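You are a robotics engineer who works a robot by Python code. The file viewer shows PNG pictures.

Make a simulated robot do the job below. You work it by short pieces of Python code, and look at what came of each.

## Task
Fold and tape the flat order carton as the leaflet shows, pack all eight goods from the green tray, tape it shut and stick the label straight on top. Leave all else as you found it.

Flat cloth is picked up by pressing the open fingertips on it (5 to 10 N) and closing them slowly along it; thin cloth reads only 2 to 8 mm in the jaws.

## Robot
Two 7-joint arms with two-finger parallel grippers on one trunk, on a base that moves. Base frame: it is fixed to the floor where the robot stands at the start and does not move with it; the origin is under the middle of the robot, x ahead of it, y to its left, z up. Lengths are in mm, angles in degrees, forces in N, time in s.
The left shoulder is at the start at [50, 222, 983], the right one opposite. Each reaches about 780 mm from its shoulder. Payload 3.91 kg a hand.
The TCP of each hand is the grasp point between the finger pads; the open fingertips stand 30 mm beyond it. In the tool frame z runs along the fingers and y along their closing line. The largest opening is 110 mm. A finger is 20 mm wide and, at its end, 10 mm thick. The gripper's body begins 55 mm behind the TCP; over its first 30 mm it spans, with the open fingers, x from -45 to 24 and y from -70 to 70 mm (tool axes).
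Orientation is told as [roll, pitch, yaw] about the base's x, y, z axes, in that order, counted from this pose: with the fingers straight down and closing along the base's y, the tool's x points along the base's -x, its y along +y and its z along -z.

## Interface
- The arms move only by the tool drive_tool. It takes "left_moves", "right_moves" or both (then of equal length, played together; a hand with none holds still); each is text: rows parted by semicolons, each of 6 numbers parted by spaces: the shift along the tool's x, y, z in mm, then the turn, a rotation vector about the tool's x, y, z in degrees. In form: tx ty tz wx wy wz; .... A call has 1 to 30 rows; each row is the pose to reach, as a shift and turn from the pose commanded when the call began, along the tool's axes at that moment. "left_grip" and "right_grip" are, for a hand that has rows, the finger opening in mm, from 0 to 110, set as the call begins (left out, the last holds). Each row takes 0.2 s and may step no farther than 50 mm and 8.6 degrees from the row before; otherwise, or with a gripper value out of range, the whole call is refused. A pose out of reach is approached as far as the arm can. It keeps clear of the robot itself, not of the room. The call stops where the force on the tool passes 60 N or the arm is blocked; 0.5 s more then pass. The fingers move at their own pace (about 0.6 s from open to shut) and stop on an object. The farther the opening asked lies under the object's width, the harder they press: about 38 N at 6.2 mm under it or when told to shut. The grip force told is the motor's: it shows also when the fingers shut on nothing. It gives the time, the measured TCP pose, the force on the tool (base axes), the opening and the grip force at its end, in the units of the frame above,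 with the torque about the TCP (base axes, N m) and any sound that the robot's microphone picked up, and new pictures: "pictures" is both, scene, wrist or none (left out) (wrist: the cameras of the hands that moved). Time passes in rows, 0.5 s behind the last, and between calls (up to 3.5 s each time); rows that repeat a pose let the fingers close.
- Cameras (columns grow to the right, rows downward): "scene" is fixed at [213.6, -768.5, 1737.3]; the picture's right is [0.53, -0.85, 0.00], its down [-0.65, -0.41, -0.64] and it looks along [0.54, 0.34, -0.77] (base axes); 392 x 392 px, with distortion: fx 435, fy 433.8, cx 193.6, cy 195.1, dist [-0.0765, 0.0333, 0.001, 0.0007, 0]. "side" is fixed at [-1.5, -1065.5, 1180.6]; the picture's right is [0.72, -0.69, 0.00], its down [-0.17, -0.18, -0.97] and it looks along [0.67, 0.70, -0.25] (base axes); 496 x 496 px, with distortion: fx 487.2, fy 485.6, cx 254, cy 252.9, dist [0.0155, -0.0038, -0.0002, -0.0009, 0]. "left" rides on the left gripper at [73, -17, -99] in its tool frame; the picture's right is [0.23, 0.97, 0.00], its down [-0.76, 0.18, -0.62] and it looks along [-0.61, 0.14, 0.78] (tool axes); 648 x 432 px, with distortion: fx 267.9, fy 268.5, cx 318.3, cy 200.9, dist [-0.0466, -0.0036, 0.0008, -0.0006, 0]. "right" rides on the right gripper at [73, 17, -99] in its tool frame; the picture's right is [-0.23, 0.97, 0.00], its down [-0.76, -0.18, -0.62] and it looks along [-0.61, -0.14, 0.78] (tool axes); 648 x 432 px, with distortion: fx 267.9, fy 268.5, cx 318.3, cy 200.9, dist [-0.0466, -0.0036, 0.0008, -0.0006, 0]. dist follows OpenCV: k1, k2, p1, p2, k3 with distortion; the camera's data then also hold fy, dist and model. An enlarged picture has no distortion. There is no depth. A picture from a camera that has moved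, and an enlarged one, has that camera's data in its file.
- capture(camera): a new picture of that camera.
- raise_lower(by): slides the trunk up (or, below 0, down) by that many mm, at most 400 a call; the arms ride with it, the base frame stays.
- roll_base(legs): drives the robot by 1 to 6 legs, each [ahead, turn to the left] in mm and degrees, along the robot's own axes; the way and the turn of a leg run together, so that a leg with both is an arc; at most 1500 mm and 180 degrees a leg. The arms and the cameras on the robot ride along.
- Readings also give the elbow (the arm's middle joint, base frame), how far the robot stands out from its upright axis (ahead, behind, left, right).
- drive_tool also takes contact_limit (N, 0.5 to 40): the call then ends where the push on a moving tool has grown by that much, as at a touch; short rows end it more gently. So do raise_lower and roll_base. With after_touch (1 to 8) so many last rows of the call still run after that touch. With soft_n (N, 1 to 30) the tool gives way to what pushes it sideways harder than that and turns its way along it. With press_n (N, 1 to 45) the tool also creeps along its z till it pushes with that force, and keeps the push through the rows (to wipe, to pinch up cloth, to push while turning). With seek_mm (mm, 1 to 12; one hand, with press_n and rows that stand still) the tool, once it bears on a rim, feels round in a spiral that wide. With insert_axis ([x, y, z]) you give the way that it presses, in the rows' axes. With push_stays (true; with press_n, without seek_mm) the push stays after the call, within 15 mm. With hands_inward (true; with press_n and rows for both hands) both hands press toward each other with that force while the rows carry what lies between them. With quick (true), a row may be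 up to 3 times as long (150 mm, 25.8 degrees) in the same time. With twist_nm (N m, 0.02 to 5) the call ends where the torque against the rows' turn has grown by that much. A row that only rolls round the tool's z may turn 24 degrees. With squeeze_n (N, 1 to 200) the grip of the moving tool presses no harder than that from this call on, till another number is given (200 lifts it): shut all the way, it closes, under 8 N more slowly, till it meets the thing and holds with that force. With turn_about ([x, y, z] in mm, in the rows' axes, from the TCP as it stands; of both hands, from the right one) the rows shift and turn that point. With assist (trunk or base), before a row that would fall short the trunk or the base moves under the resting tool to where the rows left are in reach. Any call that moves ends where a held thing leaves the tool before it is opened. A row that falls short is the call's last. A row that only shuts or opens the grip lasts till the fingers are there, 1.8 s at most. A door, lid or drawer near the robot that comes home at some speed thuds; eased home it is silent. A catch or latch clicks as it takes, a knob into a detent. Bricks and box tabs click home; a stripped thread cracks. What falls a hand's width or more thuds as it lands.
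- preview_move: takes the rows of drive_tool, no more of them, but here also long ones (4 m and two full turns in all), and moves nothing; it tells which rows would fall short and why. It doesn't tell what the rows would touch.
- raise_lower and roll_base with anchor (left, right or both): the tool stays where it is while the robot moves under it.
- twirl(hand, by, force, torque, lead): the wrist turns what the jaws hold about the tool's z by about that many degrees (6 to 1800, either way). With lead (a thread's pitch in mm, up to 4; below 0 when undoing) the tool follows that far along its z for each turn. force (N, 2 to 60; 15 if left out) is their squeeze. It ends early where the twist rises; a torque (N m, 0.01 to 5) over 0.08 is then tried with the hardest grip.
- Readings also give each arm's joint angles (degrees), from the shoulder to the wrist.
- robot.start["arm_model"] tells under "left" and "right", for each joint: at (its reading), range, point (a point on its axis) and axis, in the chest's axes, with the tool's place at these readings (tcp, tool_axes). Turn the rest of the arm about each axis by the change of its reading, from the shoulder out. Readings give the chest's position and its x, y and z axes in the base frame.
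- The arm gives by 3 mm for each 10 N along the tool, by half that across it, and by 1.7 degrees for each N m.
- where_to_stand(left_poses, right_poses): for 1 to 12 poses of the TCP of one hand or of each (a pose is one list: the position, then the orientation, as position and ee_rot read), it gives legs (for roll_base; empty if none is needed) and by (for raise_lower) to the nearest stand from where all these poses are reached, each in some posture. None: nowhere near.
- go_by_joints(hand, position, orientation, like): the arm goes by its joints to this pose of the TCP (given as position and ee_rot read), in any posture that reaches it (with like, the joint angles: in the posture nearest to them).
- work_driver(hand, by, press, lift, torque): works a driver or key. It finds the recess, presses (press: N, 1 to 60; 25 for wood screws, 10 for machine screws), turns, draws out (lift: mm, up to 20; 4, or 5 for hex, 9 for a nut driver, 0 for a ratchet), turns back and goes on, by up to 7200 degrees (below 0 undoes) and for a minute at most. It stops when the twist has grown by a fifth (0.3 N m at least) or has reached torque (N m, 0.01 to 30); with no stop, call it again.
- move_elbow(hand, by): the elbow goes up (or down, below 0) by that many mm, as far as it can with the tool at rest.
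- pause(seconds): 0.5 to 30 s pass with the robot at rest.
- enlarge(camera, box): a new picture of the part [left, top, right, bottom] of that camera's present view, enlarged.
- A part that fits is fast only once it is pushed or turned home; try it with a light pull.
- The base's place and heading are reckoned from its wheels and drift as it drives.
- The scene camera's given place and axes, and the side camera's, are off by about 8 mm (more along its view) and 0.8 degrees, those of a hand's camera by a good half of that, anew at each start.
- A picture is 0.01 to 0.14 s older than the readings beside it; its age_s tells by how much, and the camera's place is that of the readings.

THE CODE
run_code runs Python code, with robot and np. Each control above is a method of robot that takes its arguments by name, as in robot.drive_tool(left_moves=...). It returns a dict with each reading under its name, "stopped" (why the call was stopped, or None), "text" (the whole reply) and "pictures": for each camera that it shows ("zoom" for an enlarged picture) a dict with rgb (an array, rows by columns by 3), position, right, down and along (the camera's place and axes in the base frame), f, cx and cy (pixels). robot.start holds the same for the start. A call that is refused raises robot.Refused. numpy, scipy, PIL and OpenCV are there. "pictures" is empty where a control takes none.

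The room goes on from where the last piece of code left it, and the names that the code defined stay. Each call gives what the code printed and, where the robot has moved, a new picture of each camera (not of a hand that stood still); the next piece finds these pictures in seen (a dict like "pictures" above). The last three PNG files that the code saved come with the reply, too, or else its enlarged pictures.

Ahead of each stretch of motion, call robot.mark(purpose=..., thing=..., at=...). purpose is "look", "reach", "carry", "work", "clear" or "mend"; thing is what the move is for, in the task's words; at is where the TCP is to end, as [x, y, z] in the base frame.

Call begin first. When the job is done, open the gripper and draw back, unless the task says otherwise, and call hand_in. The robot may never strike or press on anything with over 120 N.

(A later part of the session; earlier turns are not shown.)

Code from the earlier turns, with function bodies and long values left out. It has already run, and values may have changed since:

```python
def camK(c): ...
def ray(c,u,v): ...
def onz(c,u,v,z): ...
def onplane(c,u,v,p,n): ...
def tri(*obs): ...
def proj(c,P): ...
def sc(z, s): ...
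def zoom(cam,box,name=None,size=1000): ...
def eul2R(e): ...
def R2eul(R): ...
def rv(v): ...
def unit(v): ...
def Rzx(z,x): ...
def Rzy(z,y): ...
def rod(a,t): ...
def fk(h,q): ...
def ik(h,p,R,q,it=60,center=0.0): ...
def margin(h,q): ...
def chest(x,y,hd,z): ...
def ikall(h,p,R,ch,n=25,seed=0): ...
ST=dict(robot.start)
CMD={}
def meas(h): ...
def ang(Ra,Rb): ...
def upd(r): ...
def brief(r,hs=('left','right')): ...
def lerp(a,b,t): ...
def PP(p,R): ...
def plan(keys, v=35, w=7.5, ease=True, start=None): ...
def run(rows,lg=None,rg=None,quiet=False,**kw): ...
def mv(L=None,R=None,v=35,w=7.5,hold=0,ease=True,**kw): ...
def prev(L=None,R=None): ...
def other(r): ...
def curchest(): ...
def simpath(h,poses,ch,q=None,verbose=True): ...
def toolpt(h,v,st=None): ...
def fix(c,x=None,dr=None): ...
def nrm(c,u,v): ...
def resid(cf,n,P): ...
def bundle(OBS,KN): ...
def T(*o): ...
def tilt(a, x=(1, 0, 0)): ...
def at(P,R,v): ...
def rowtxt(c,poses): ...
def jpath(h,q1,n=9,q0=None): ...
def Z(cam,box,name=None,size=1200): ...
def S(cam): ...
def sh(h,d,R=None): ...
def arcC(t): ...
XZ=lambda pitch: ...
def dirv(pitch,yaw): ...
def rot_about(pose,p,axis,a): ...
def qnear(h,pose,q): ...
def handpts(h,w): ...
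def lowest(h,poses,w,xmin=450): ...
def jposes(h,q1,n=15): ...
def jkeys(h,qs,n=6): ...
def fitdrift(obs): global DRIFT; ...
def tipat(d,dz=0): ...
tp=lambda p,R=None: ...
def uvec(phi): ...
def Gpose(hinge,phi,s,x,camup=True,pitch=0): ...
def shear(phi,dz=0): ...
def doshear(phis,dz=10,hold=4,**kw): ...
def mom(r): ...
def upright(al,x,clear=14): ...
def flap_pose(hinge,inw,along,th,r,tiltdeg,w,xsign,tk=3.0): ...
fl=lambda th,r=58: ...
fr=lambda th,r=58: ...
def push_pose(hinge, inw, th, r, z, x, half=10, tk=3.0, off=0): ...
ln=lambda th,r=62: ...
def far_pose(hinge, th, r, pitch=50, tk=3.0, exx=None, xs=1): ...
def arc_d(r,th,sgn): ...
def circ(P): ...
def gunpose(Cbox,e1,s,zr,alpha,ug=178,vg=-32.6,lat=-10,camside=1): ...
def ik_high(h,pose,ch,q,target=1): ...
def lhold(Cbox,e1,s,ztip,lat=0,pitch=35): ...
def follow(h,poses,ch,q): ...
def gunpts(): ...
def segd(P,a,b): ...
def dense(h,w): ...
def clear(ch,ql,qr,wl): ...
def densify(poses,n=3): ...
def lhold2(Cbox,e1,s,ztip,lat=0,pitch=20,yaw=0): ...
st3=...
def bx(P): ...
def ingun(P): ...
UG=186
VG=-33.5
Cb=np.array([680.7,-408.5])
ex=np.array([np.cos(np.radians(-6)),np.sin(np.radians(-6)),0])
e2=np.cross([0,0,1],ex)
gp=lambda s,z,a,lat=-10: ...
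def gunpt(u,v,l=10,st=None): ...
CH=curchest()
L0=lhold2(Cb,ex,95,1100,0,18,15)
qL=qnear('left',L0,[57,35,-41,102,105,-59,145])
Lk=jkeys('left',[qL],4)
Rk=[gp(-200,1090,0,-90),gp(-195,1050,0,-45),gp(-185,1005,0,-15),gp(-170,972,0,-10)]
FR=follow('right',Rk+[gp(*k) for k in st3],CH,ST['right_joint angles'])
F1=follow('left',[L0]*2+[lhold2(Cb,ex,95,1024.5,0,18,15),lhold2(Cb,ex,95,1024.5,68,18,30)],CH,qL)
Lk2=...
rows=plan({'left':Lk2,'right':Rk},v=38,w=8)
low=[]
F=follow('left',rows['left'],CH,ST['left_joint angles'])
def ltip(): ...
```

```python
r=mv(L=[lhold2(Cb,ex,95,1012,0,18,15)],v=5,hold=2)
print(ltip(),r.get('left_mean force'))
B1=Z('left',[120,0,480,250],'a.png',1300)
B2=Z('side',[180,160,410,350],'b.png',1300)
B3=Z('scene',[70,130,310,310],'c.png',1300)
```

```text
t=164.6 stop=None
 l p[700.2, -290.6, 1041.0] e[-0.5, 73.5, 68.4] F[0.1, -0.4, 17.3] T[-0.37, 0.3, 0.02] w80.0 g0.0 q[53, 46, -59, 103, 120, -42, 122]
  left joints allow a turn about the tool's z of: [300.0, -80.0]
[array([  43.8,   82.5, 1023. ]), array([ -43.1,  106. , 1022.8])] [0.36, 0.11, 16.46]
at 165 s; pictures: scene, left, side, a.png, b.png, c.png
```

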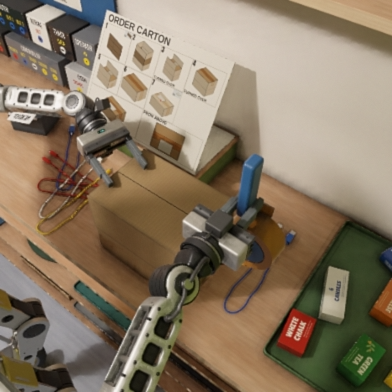

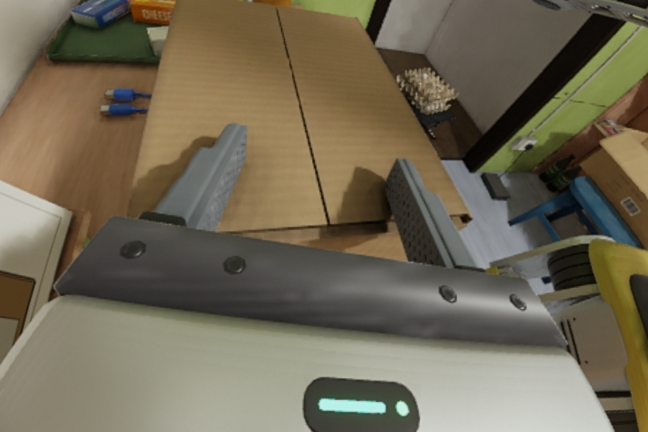

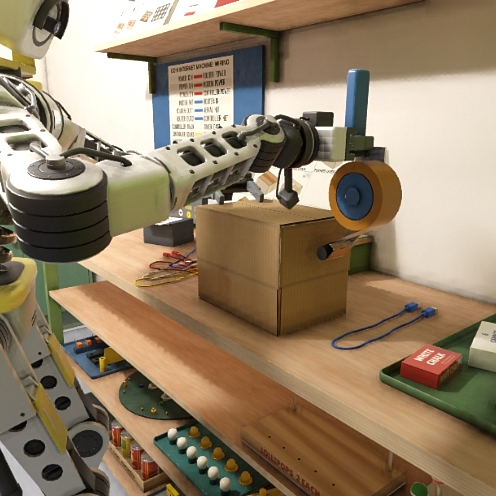

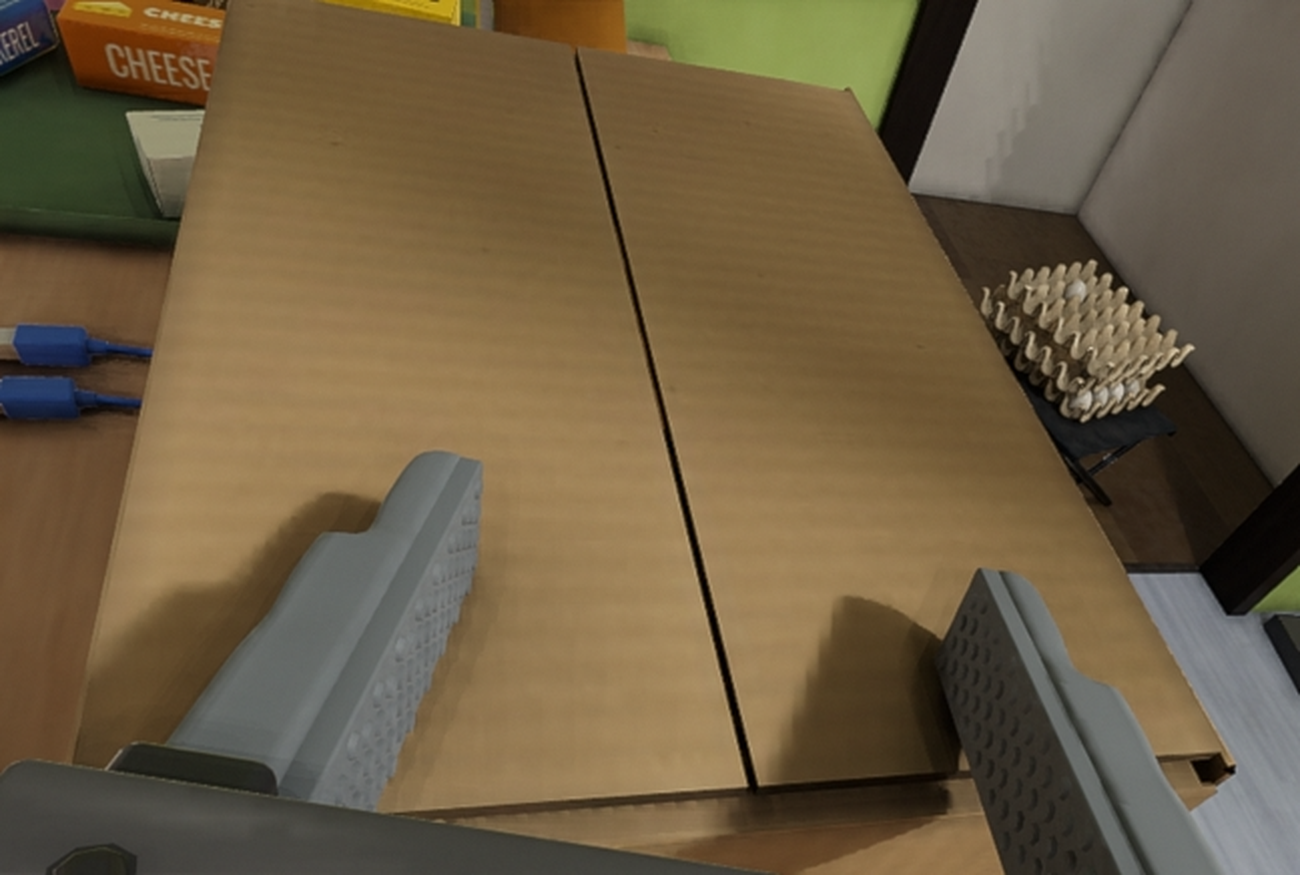

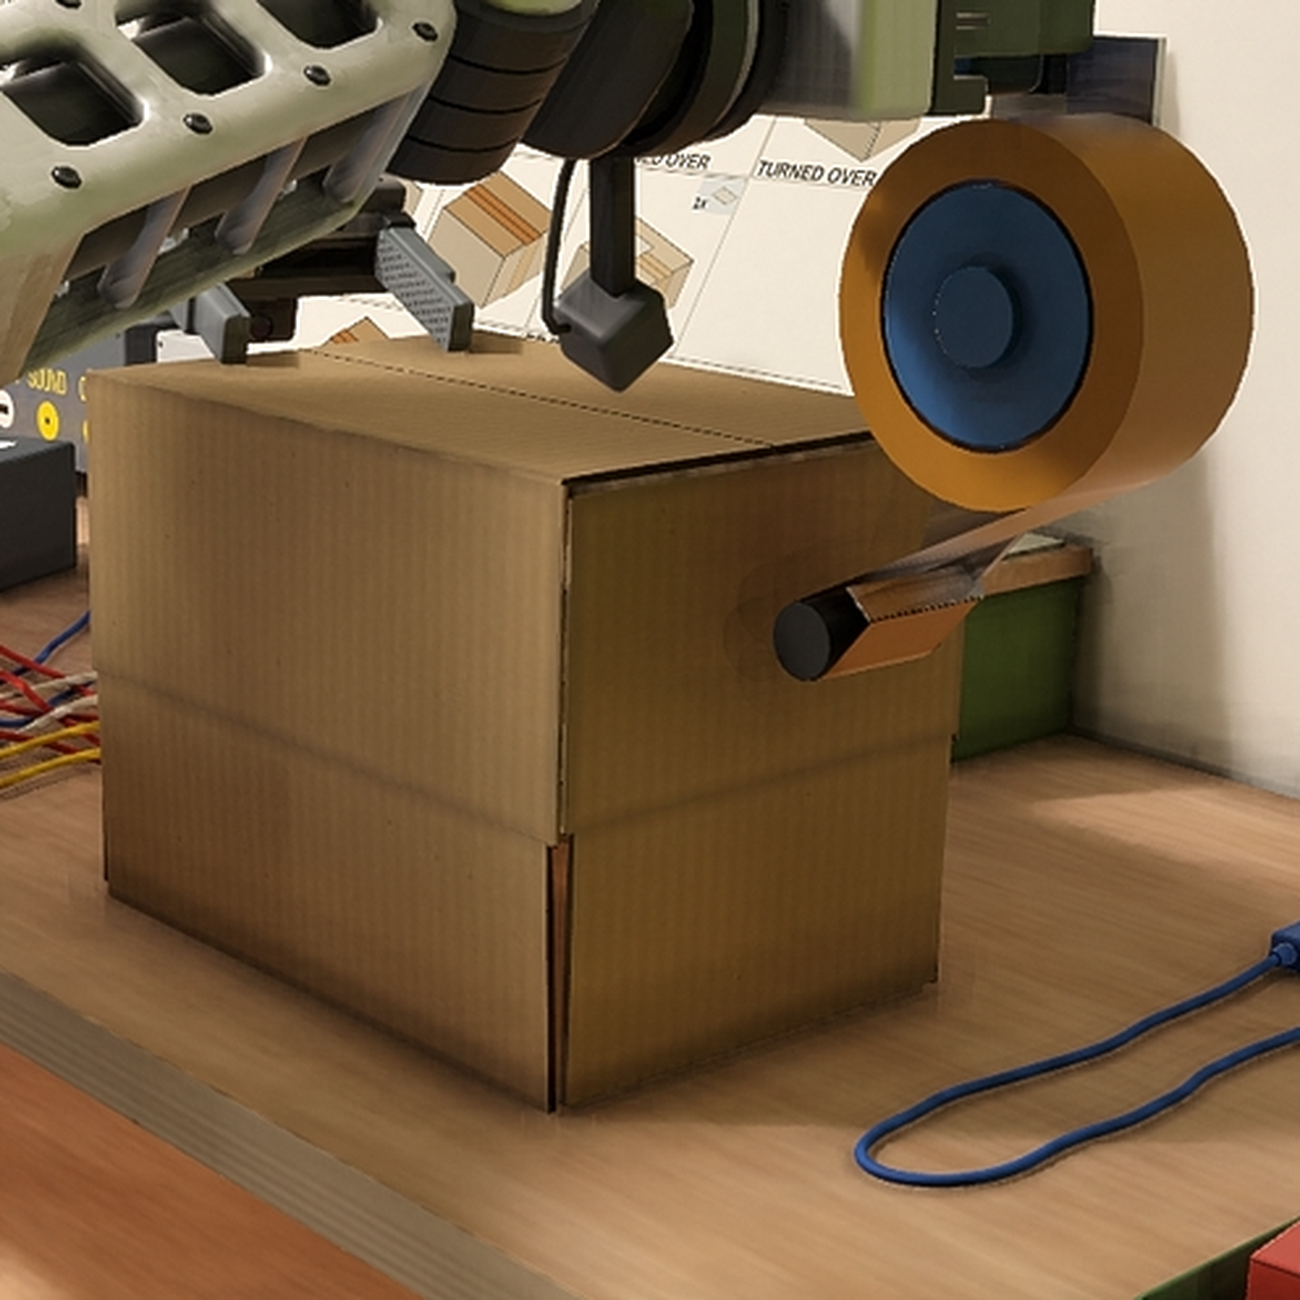

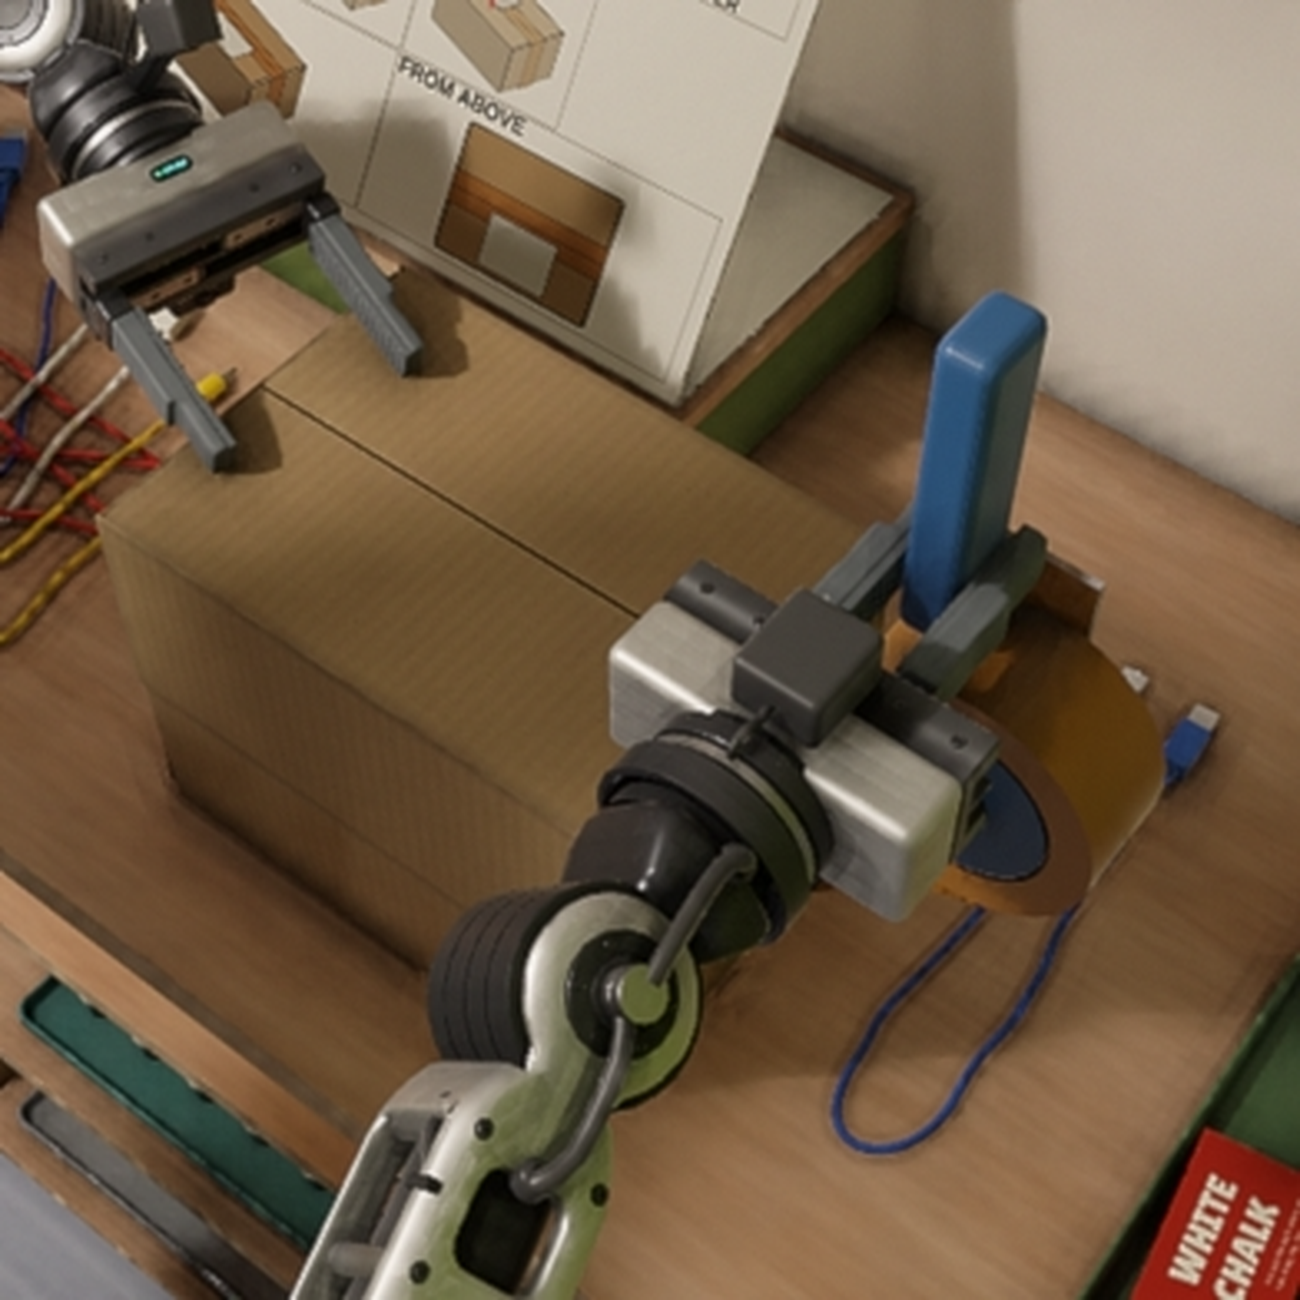

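```python
for nm,o in (('seam L',[(B1,753,789),(B2,316,350),(B3,264,388)]),('seam R',[(B1,577,50),(B2,772,444)])):
    P=T(*o); P=P[0] if isinstance(P,tuple) else P; print(nm,bx(P),[bx(onz(fix(c),u,v,1023.5)) for c,u,v in o])
print('seam mid scene',bx(onz(fix(B3),638,615,1023.5)))
print('corners left cam: near-right',bx(onz(fix(B1),848,89,1022)),'near-left',bx(onz(fix(B1),1236,768,1021.3)))
print('roller',bx(gunpt(0,0,10)))
C3=np.array([Cb[0],Cb[1],0])
for u,v in((494,28),(626,45)): print('tape edge',bx(onplane(fix(B1),u,v,C3+e2*(-205),e2)))
p,R=meas('right')
print('roller face',bx(onplane(fix(B2),803,640,p+R[:,2]*-16,R[:,2])), 'hub',bx(T((B2,966,318),(B3,975,815))) if False else '')
```

```text
seam L [   0.4  125.9 1021.4] [array([  -0.8,  128.1, 1023.5]), array([  -5. ,  110.4, 1023.5]), array([  -2.9,  126.2, 1023.5])]
seam R [  -1.9 -126.4 1022.5] [array([  -1.7, -122.3, 1023.5]), array([  -4.1, -128.9, 1023.5])]
seam mid scene [   0.2  -71.3 1023.5]
corners left cam: near-right [ -92.9 -130.7 1022. ] near-left [ -93.9  130.1 1021.3]
roller [  -1.4 -169.4  973.1]
tape edge [  17.2 -205.   995.6]
tape edge [ -31.6 -205.   997.3]
roller face [ -27.4 -167.8  971.8] hub
at 165 s; pictures: none, as the robot has not moved
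```

```python
LAT=lambda s:-6.5+1.5*(s+130)/260
g=lambda s,z,a:gp(s,z,a,LAT(s))
def rst():
    F=np.array(ST['right_contact_force']); Tq=np.array(ST['right_torque'])
    print('roller',bx(gunpt(0,0,10)),'F(lat,s,z)',np.round([F@ex,F@e2,F[2]+4.2],1),'Tx',round(Tq@ex,2),'| left F',ST['left_contact_force'],ltip())
robot.mark(purpose='work',thing='tape gun on the bottom seam',at=g(-144,968,0)[0].round().tolist())
r=mv(R=[g(-156,968,0),g(-130,968,0)],v=[14,4],ease=False,contact_limit=4.5); rst()
B2=Z('side',[270,190,400,300],'b.png',1300)
```

```text
t=167.1 stop=stopped in row 8 (right hand): the force on the tool changed by as much as was asked; the commanded pose now lies on the row's line, as far along as the tool got
 r p[654.8, -578.8, 1154.6] e[-87.3, -88.7, 80.7] F[-0.1, -2.6, -3.8] T[-0.36, 0.06, 0.0] w21.7 g38.0 q[39, 62, -36, 117, 19, -25, 50]
  right joints allow a turn about the tool's z of: [220.0, -310.0] | heard: rip | stopped in row 8 (right hand): the force on the tool changed by as much as was asked; the commanded pose now lies on the row's line, as far along as the tool got
roller [   2.1 -142.9  967.9] F(lat,s,z) [ 0.2 -2.6  0.4] Tx -0.36 | left F [-0.2, 0.8, 8.4] [array([  44.9,   83.5, 1026.8]), array([ -42.1,  107.1, 1026.3])]
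at 167 s; pictures: scene, right, left, side, b.png
```

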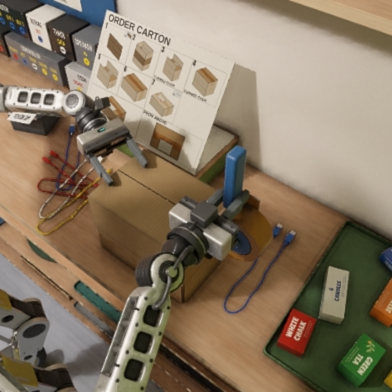

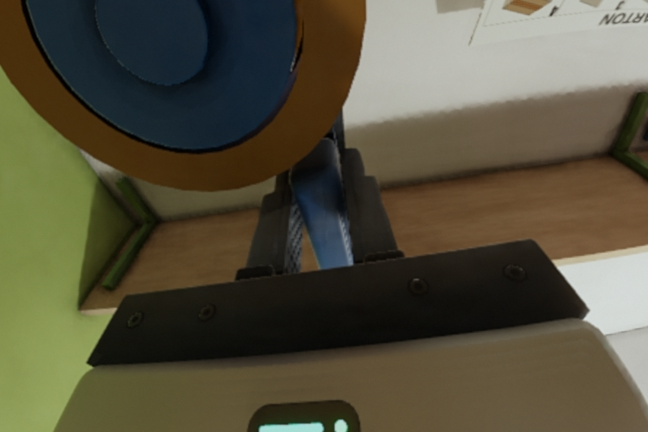

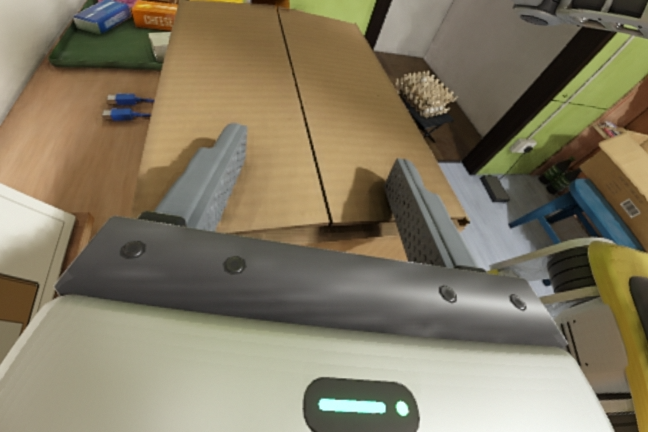

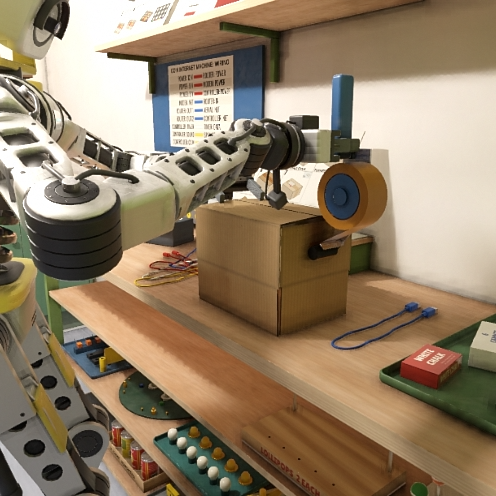

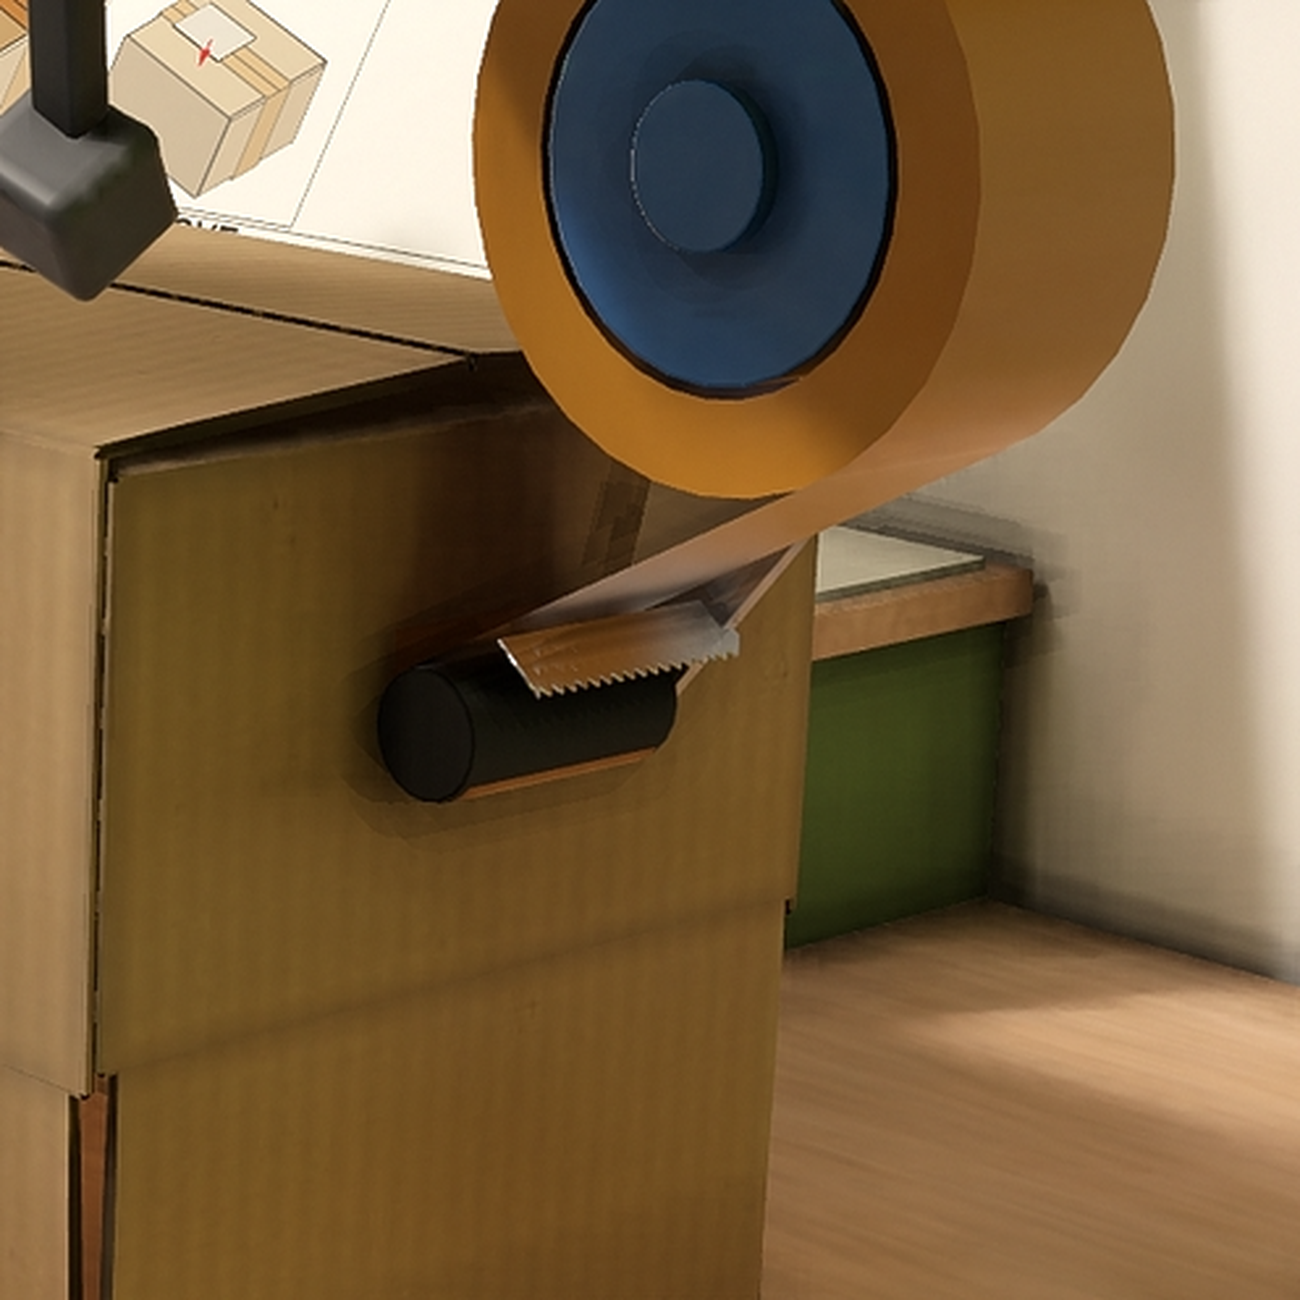

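```python
CMD['left']=PP([700.2,-290.6,1041.0],[-0.5,73.5,68.4]); CMD['right']=g(-137,968,0)
LH=lhold2(Cb,ex,95,1012,0,18,15)
r=mv(L=[LH,LH],R=[g(-136,978,0),g(-136,1008,0)],v=10,ease=False); rst()
B2=Z('side',[260,180,390,290],'b.png',1300)
```

```text
t=168.4 stop=None
 l p[699.9, -290.4, 1041.4] e[-0.6, 73.7, 68.3] F[0.1, -0.6, 18.8] T[-0.41, 0.36, -0.01] w80.0 g0.0 q[52, 46, -59, 103, 120, -41, 122]
 r p[654.1, -578.5, 1194.4] e[-94.6, -88.8, 88.4] F[-0.4, -3.6, -3.3] T[-0.64, 0.11, -0.02] w21.7 g38.0 q[48, 64, -39, 117, 28, -28, 47]
  left joints allow a turn about the tool's z of: [300.0, -80.0] | right joints allow a turn about the tool's z of: [210.0, -310.0] | heard: rip
roller [   1.7 -142.3 1007.8] F(lat,s,z) [-0.  -3.6  0.9] Tx -0.65 | left F [0.1, -0.6, 18.8] [array([  43.5,   82.6, 1023.5]), array([ -43.4,  106.1, 1023.3])]
at 168 s; pictures: scene, right, left, side, b.png
```

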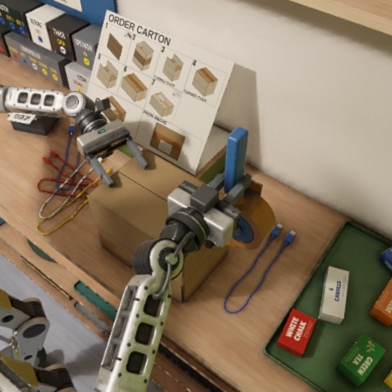

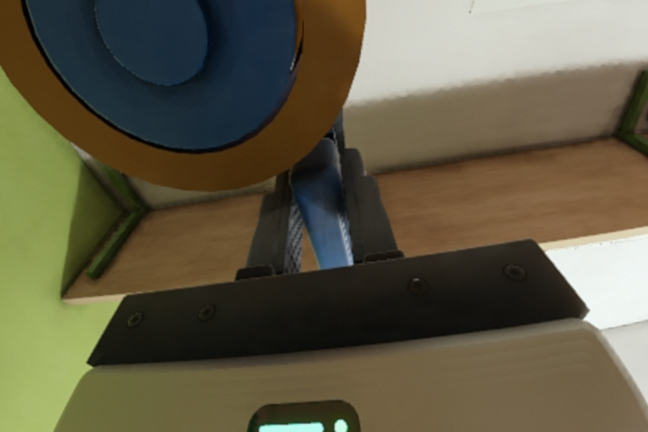

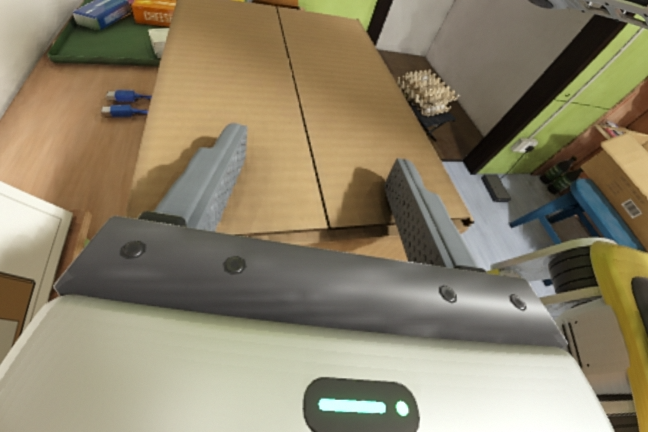

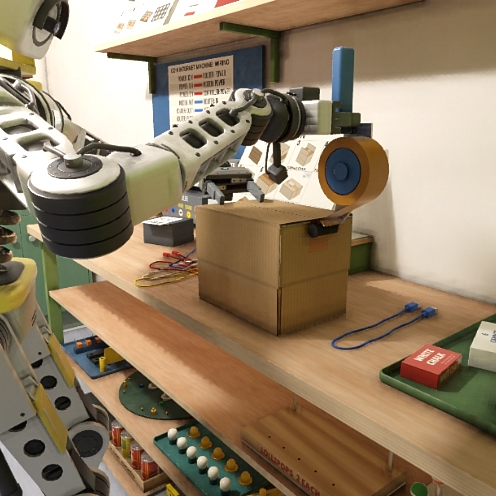

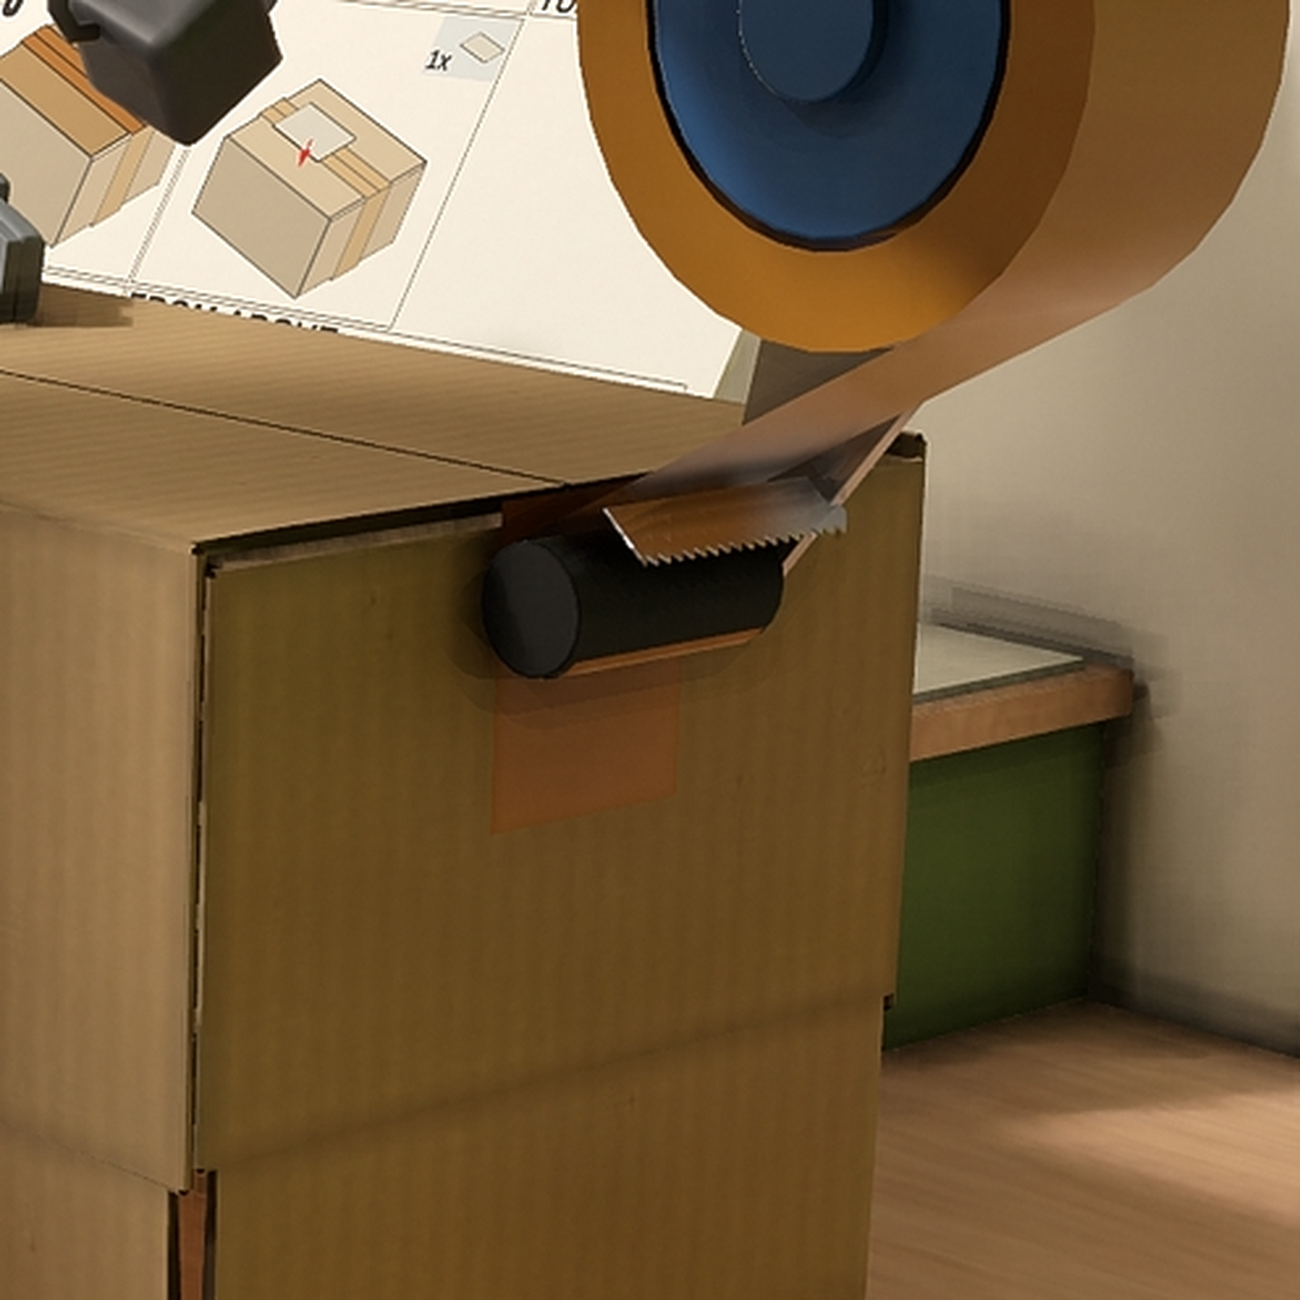

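```python
for u,v in((492,834),(677,792)): print('tape edge',bx(onplane(fix(B2),u,v,C3+e2*(-130.5),e2)))
print('wall edges',bx(onplane(fix(B2),213,575,C3+e2*(-130.5),e2)),bx(onplane(fix(B2),922,460,C3+e2*(-130.5),e2)),'seam',bx(onplane(fix(B2),565,484,C3+e2*(-127),e2)))
keys=[g(-136,1019,0),g(-133,1027,0),g(-127,1031,0),g(-115,1031.5,0),g(-10,1031.5,2)]
r=mv(L=[LH]*5,R=keys,v=[8,6,6,8,14],ease=False); rst()
B2=Z('side',[190,150,390,290],'b.png',1300)
B1=Z('left',[120,0,480,250],'a.png',1300)
```

```text
tape edge [ -20.7 -130.5  962.6]
tape edge [  26.9 -130.5  963.1]
wall edges [ -88.7 -130.5 1018. ] [  90.2 -130.5 1018.2] seam [  -2.2 -127.  1023.3]
!! off target right [-3.  -1.1  4.1] 0.46127596532478815
t=171.6 stop=None
 l p[699.5, -289.9, 1041.3] e[-0.5, 73.7, 68.6] F[-0.1, 1.2, 17.8] T[-0.37, 0.34, 0.0] w80.0 g0.1 q[52, 46, -59, 103, 120, -41, 123]
 r p[668.1, -445.8, 1222.7] e[-100.5, -88.3, 94.4] F[0.5, -1.0, 3.0] T[0.09, 0.06, 0.02] w21.7 g38.0 q[56, 44, -44, 130, 14, -58, 52]
  left joints allow a turn about the tool's z of: [300.0, -80.0] | right joints allow a turn about the tool's z of: [180.0, -300.0] | heard: rip, rip, rip
roller [   2.4  -10.4 1035.9] F(lat,s,z) [ 0.6 -0.9  7.2] Tx 0.08 | left F [-0.1, 1.2, 17.8] [array([  43.1,   83.2, 1023.4]), array([ -43.8,  106.4, 1023.2])]
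at 172 s; pictures: scene, right, side, b.png, a.png
```

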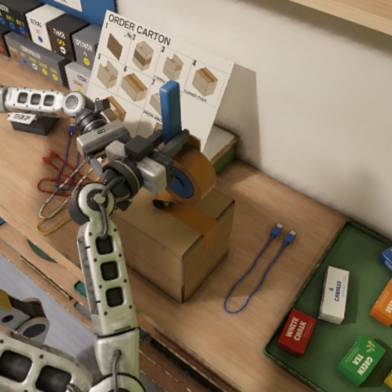

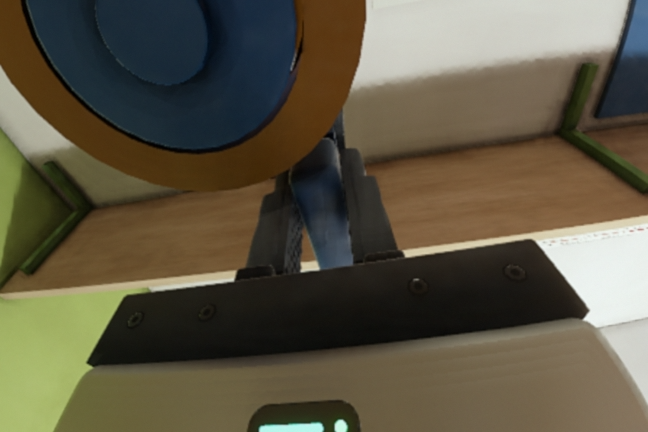

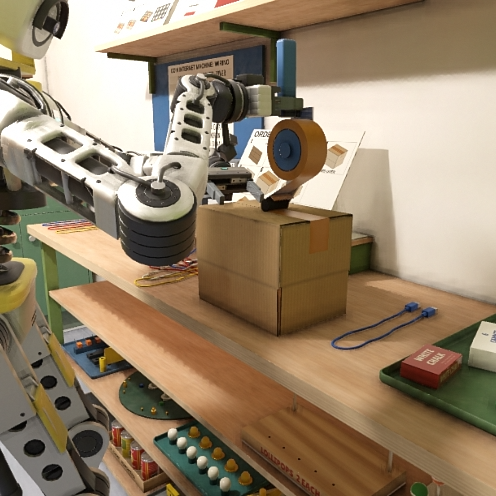

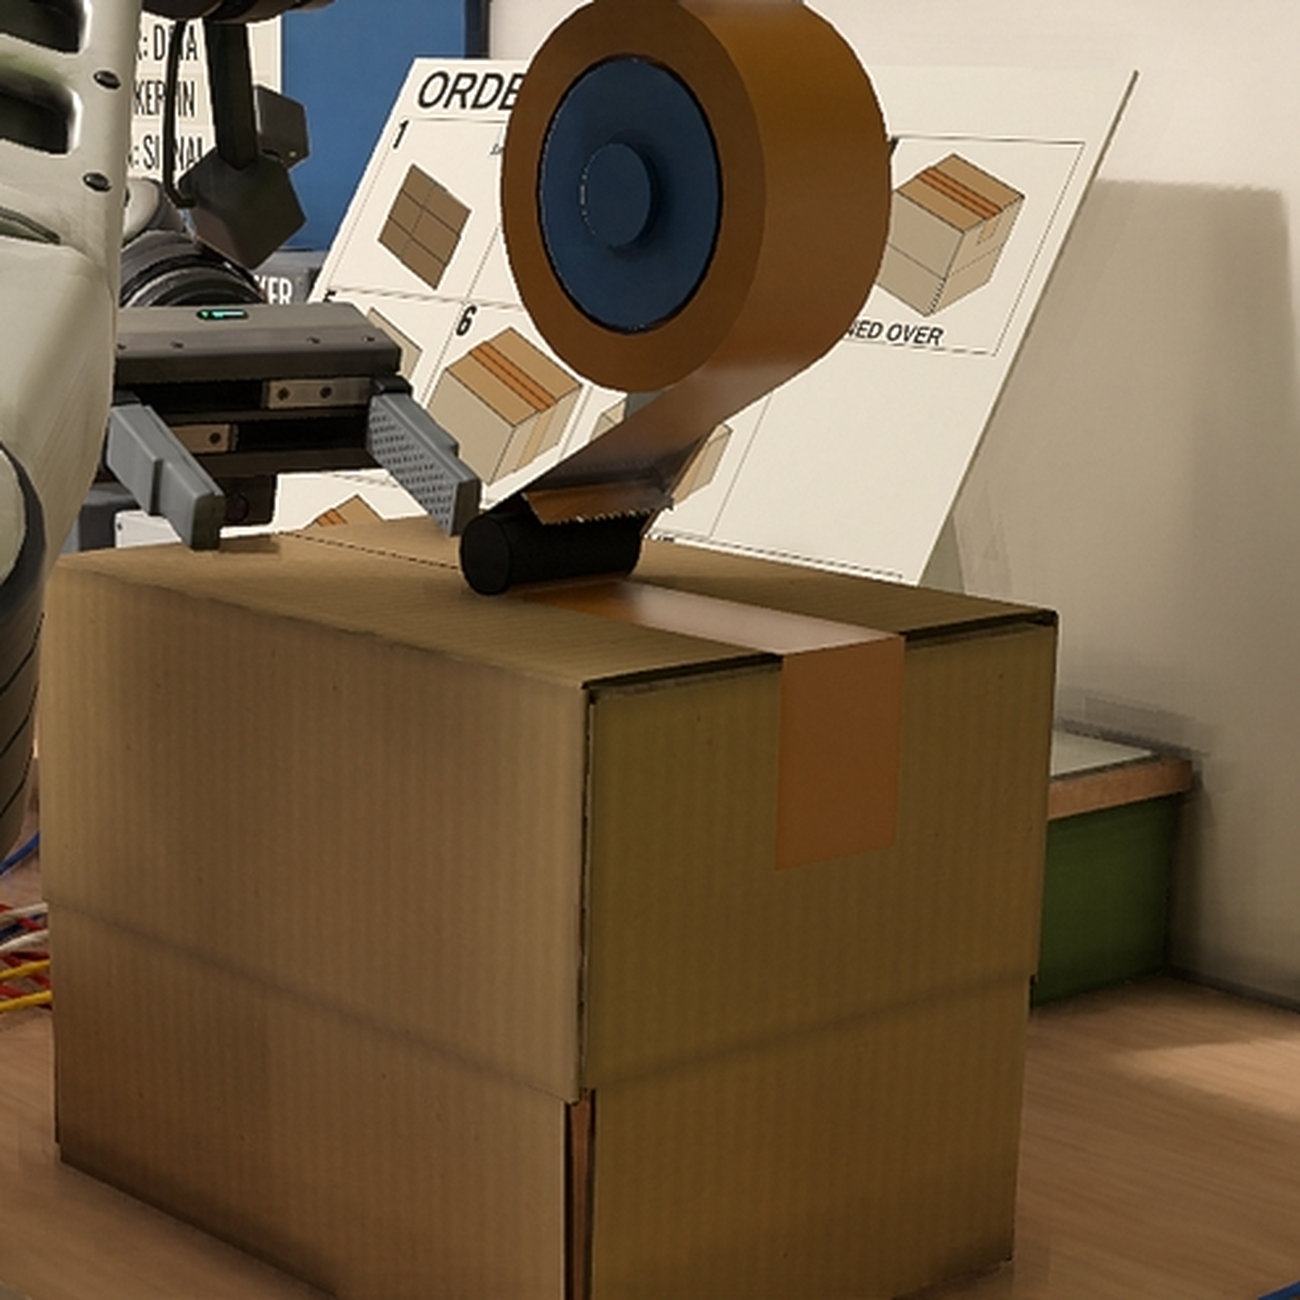

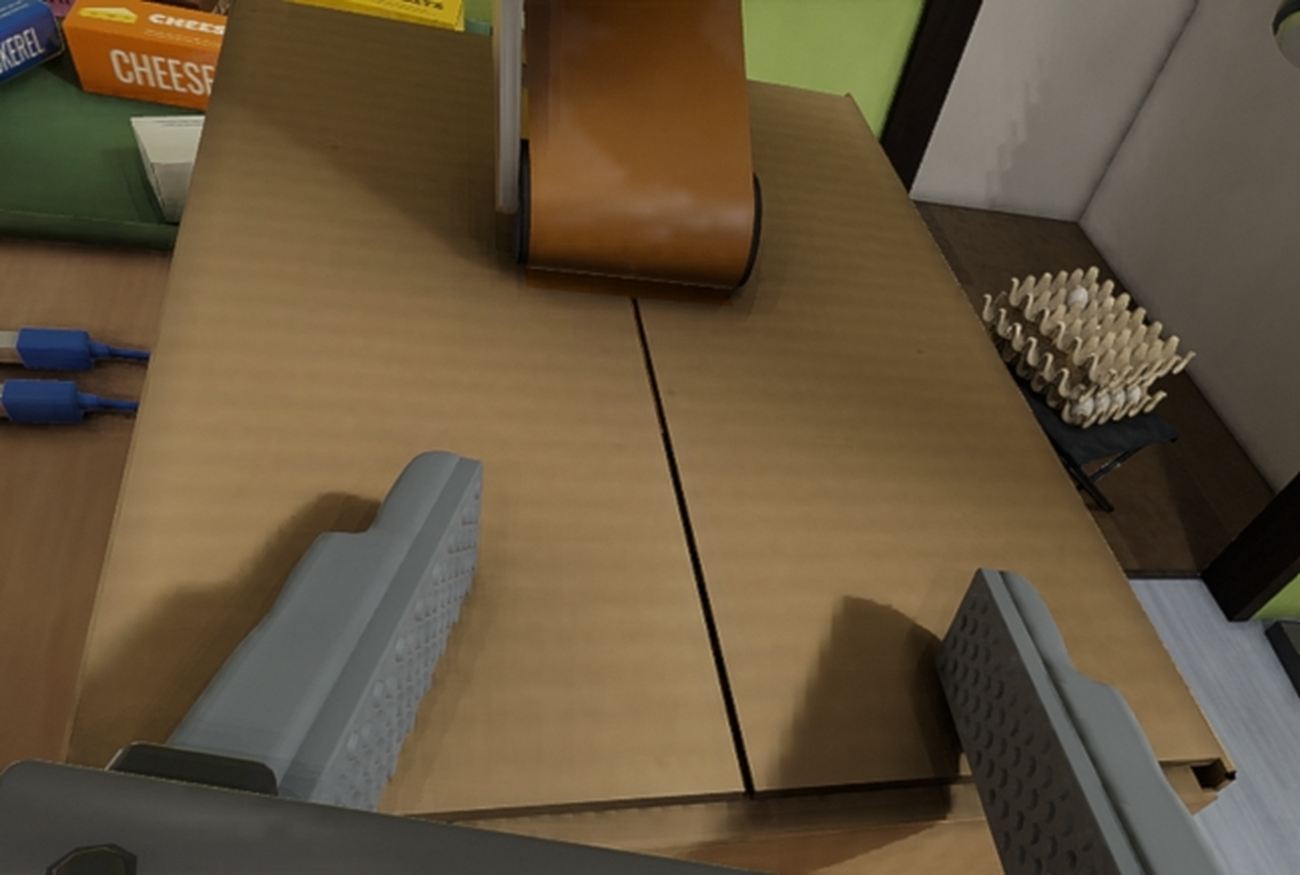

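```python
CMD['right']=g(-10,1031.5,2); G0=CMD['right']
LH2=lhold2(Cb,ex,95,1014,66,18,30)
robot.mark(purpose='work',thing='carton, held for taping',at=LH2[0].round().tolist())
r=mv(L=[lhold2(Cb,ex,95,1036,5,18,16),lhold2(Cb,ex,95,1038,58,18,28),lhold2(Cb,ex,95,1028,66,18,30),LH2],R=[G0]*4,v=[20,25,12,8],lg=0,ease=False); rst()
CMD['right']=G0; CMD['left']=LH2
print(ST['left_elbow'],ST['right_elbow'])
CH=curchest()
st4=[(30,1031.5,8),(70,1031.5,20),(105,1032,36),(127,1032,50),(140,1026,54),(140,1000,54),(140,972,54),(140,972,35)]
FR=follow('right',[g(*k) for k in st4],CH,ST['right_joint angles'])
for k,f in zip(st4,FR): print(k,round(f[2]),[round(v) for v in clear(CH,np.array(ST['left_joint angles']),f[0],0).values()])
```

```text
!! off target right [-3.1 -0.8  4.1] 0.6272063930834453
t=173.3 stop=None
 l p[769.7, -300.7, 1041.0] e[-1.2, 73.0, 52.7] F[-0.4, 0.7, 16.0] T[-0.3, 0.24, -0.02] w0.1 g29.3 q[61, 31, -55, 68, 130, -73, 102]
 r p[668.0, -445.5, 1222.7] e[-106.1, -88.3, 99.9] F[0.9, -0.1, 3.6] T[0.25, -0.09, -0.02] w21.7 g37.9 q[55, 44, -44, 130, 14, -58, 52]
  left joints allow a turn about the tool's z of: [280.0, -80.0] | right joints allow a turn about the tool's z of: [180.0, -300.0]
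roller [   2.9  -10.  1035.9] F(lat,s,z) [ 0.9 -0.   7.8] Tx 0.26 | left F [-0.4, 0.7, 16.0] [array([  68.8,   91.6, 1022.7]), array([  60. ,   96.7, 1022.6])]
[701.6, 72.2, 1073.5] [294.1, -590.3, 1076.6]
(30, 1031.5, 8) 13 [51, 208, 378, 158, 244, 332]
(70, 1031.5, 20) 14 [20, 157, 309, 103, 186, 254]
(105, 1032, 36) 22 [19, 105, 231, 87, 129, 169]
(127, 1032, 50) 17 [18, 61, 153, 81, 83, 107]
(140, 1026, 54) 13 [14, 42, 122, 82, 62, 84]
(140, 1000, 54) 13 [17, 37, 104, 70, 49, 85]
(140, 972, 54) 14 [13, 36, 88, 58, 42, 89]
(140, 972, 35) 19 [17, 65, 179, 55, 85, 135]
at 173 s; pictures: scene, right, left, side
```

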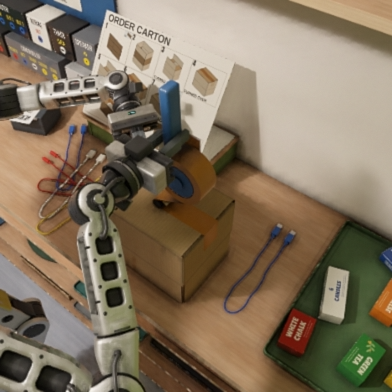

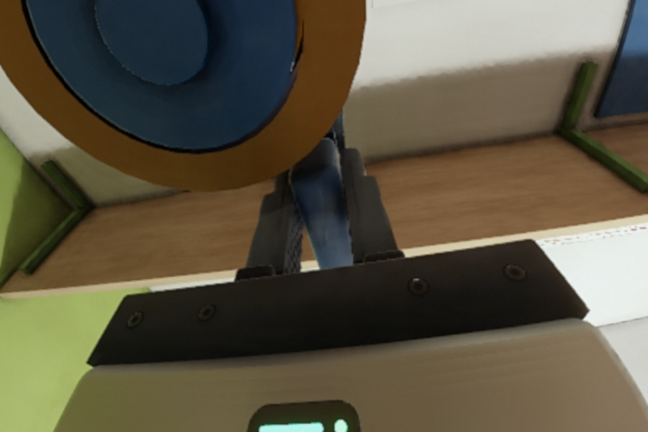

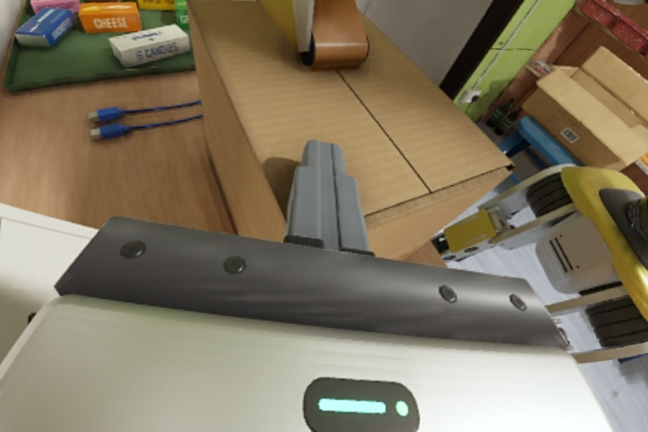

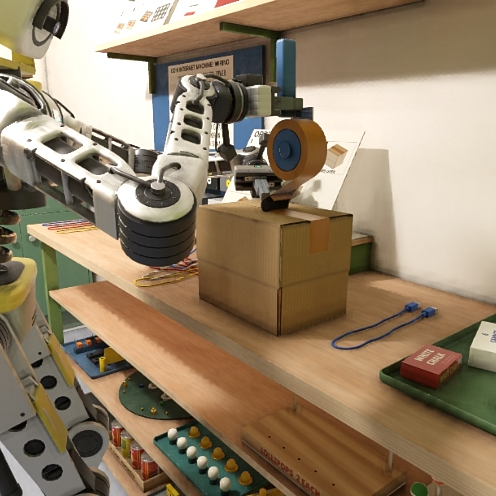

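```python
def run2(rows,**kw):
    r=run(rows,**kw)
    if not r['stopped']:
        for h in rows: CMD[h]=rows[h][-1]
    return r
def mv2(L=None,R=None,v=35,w=7.5,hold=0,ease=True,**kw):
    keys={}
    if L is not None: keys['left']=L
    if R is not None: keys['right']=R
    rows=plan(keys,v,w,ease)
    for h in rows: rows[h]+= [rows[h][-1]]*hold
    assert len(rows[h])<=30,len(rows[h])
    return run2(rows,**kw)
st4=[(25,1031.5,9),(55,1031.5,21),(85,1031.5,35),(108,1031.5,47),(124,1031.5,54),(132,1029.5,57),(137.5,1024,58),(139,1015,58),(139,972,58)]
robot.mark(purpose='work',thing='tape gun on the bottom seam',at=g(139,972,58)[0].round().tolist())
r=mv2(L=[LH2]*len(st4),R=[g(*k) for k in st4],v=[24,26,26,26,22,12,8,8,11],w=5,ease=False); rst()
B1=Z('left',[300,60,648,330],'a.png',1300)
```

```text
t=177.7 stop=None
 l p[769.2, -300.6, 1040.8] e[-1.2, 73.3, 52.8] F[0.1, -0.5, 15.0] T[-0.29, 0.24, -0.03] w0.1 g29.3 q[61, 31, -55, 68, 130, -73, 102]
 r p[704.1, -130.3, 1102.9] e[-90.5, -28.1, 84.3] F[0.2, 1.4, 9.2] T[-1.89, 0.18, 0.0] w29.3 g38.0 q[72, -9, -97, 107, -19, -95, 26]
  left joints allow a turn about the tool's z of: [280.0, -80.0] | right joints allow a turn about the tool's z of: [140.0, -130.0] | heard: rip, rip, rip
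roller [  5.3 130.8 985.8] F(lat,s,z) [ 0.1  1.4 13.4] Tx -1.9 | left F [0.1, -0.5, 15.0] [array([  68.3,   91.6, 1022.6]), array([  59.5,   96.6, 1022.6])]
at 178 s; pictures: scene, right, side, a.png
```

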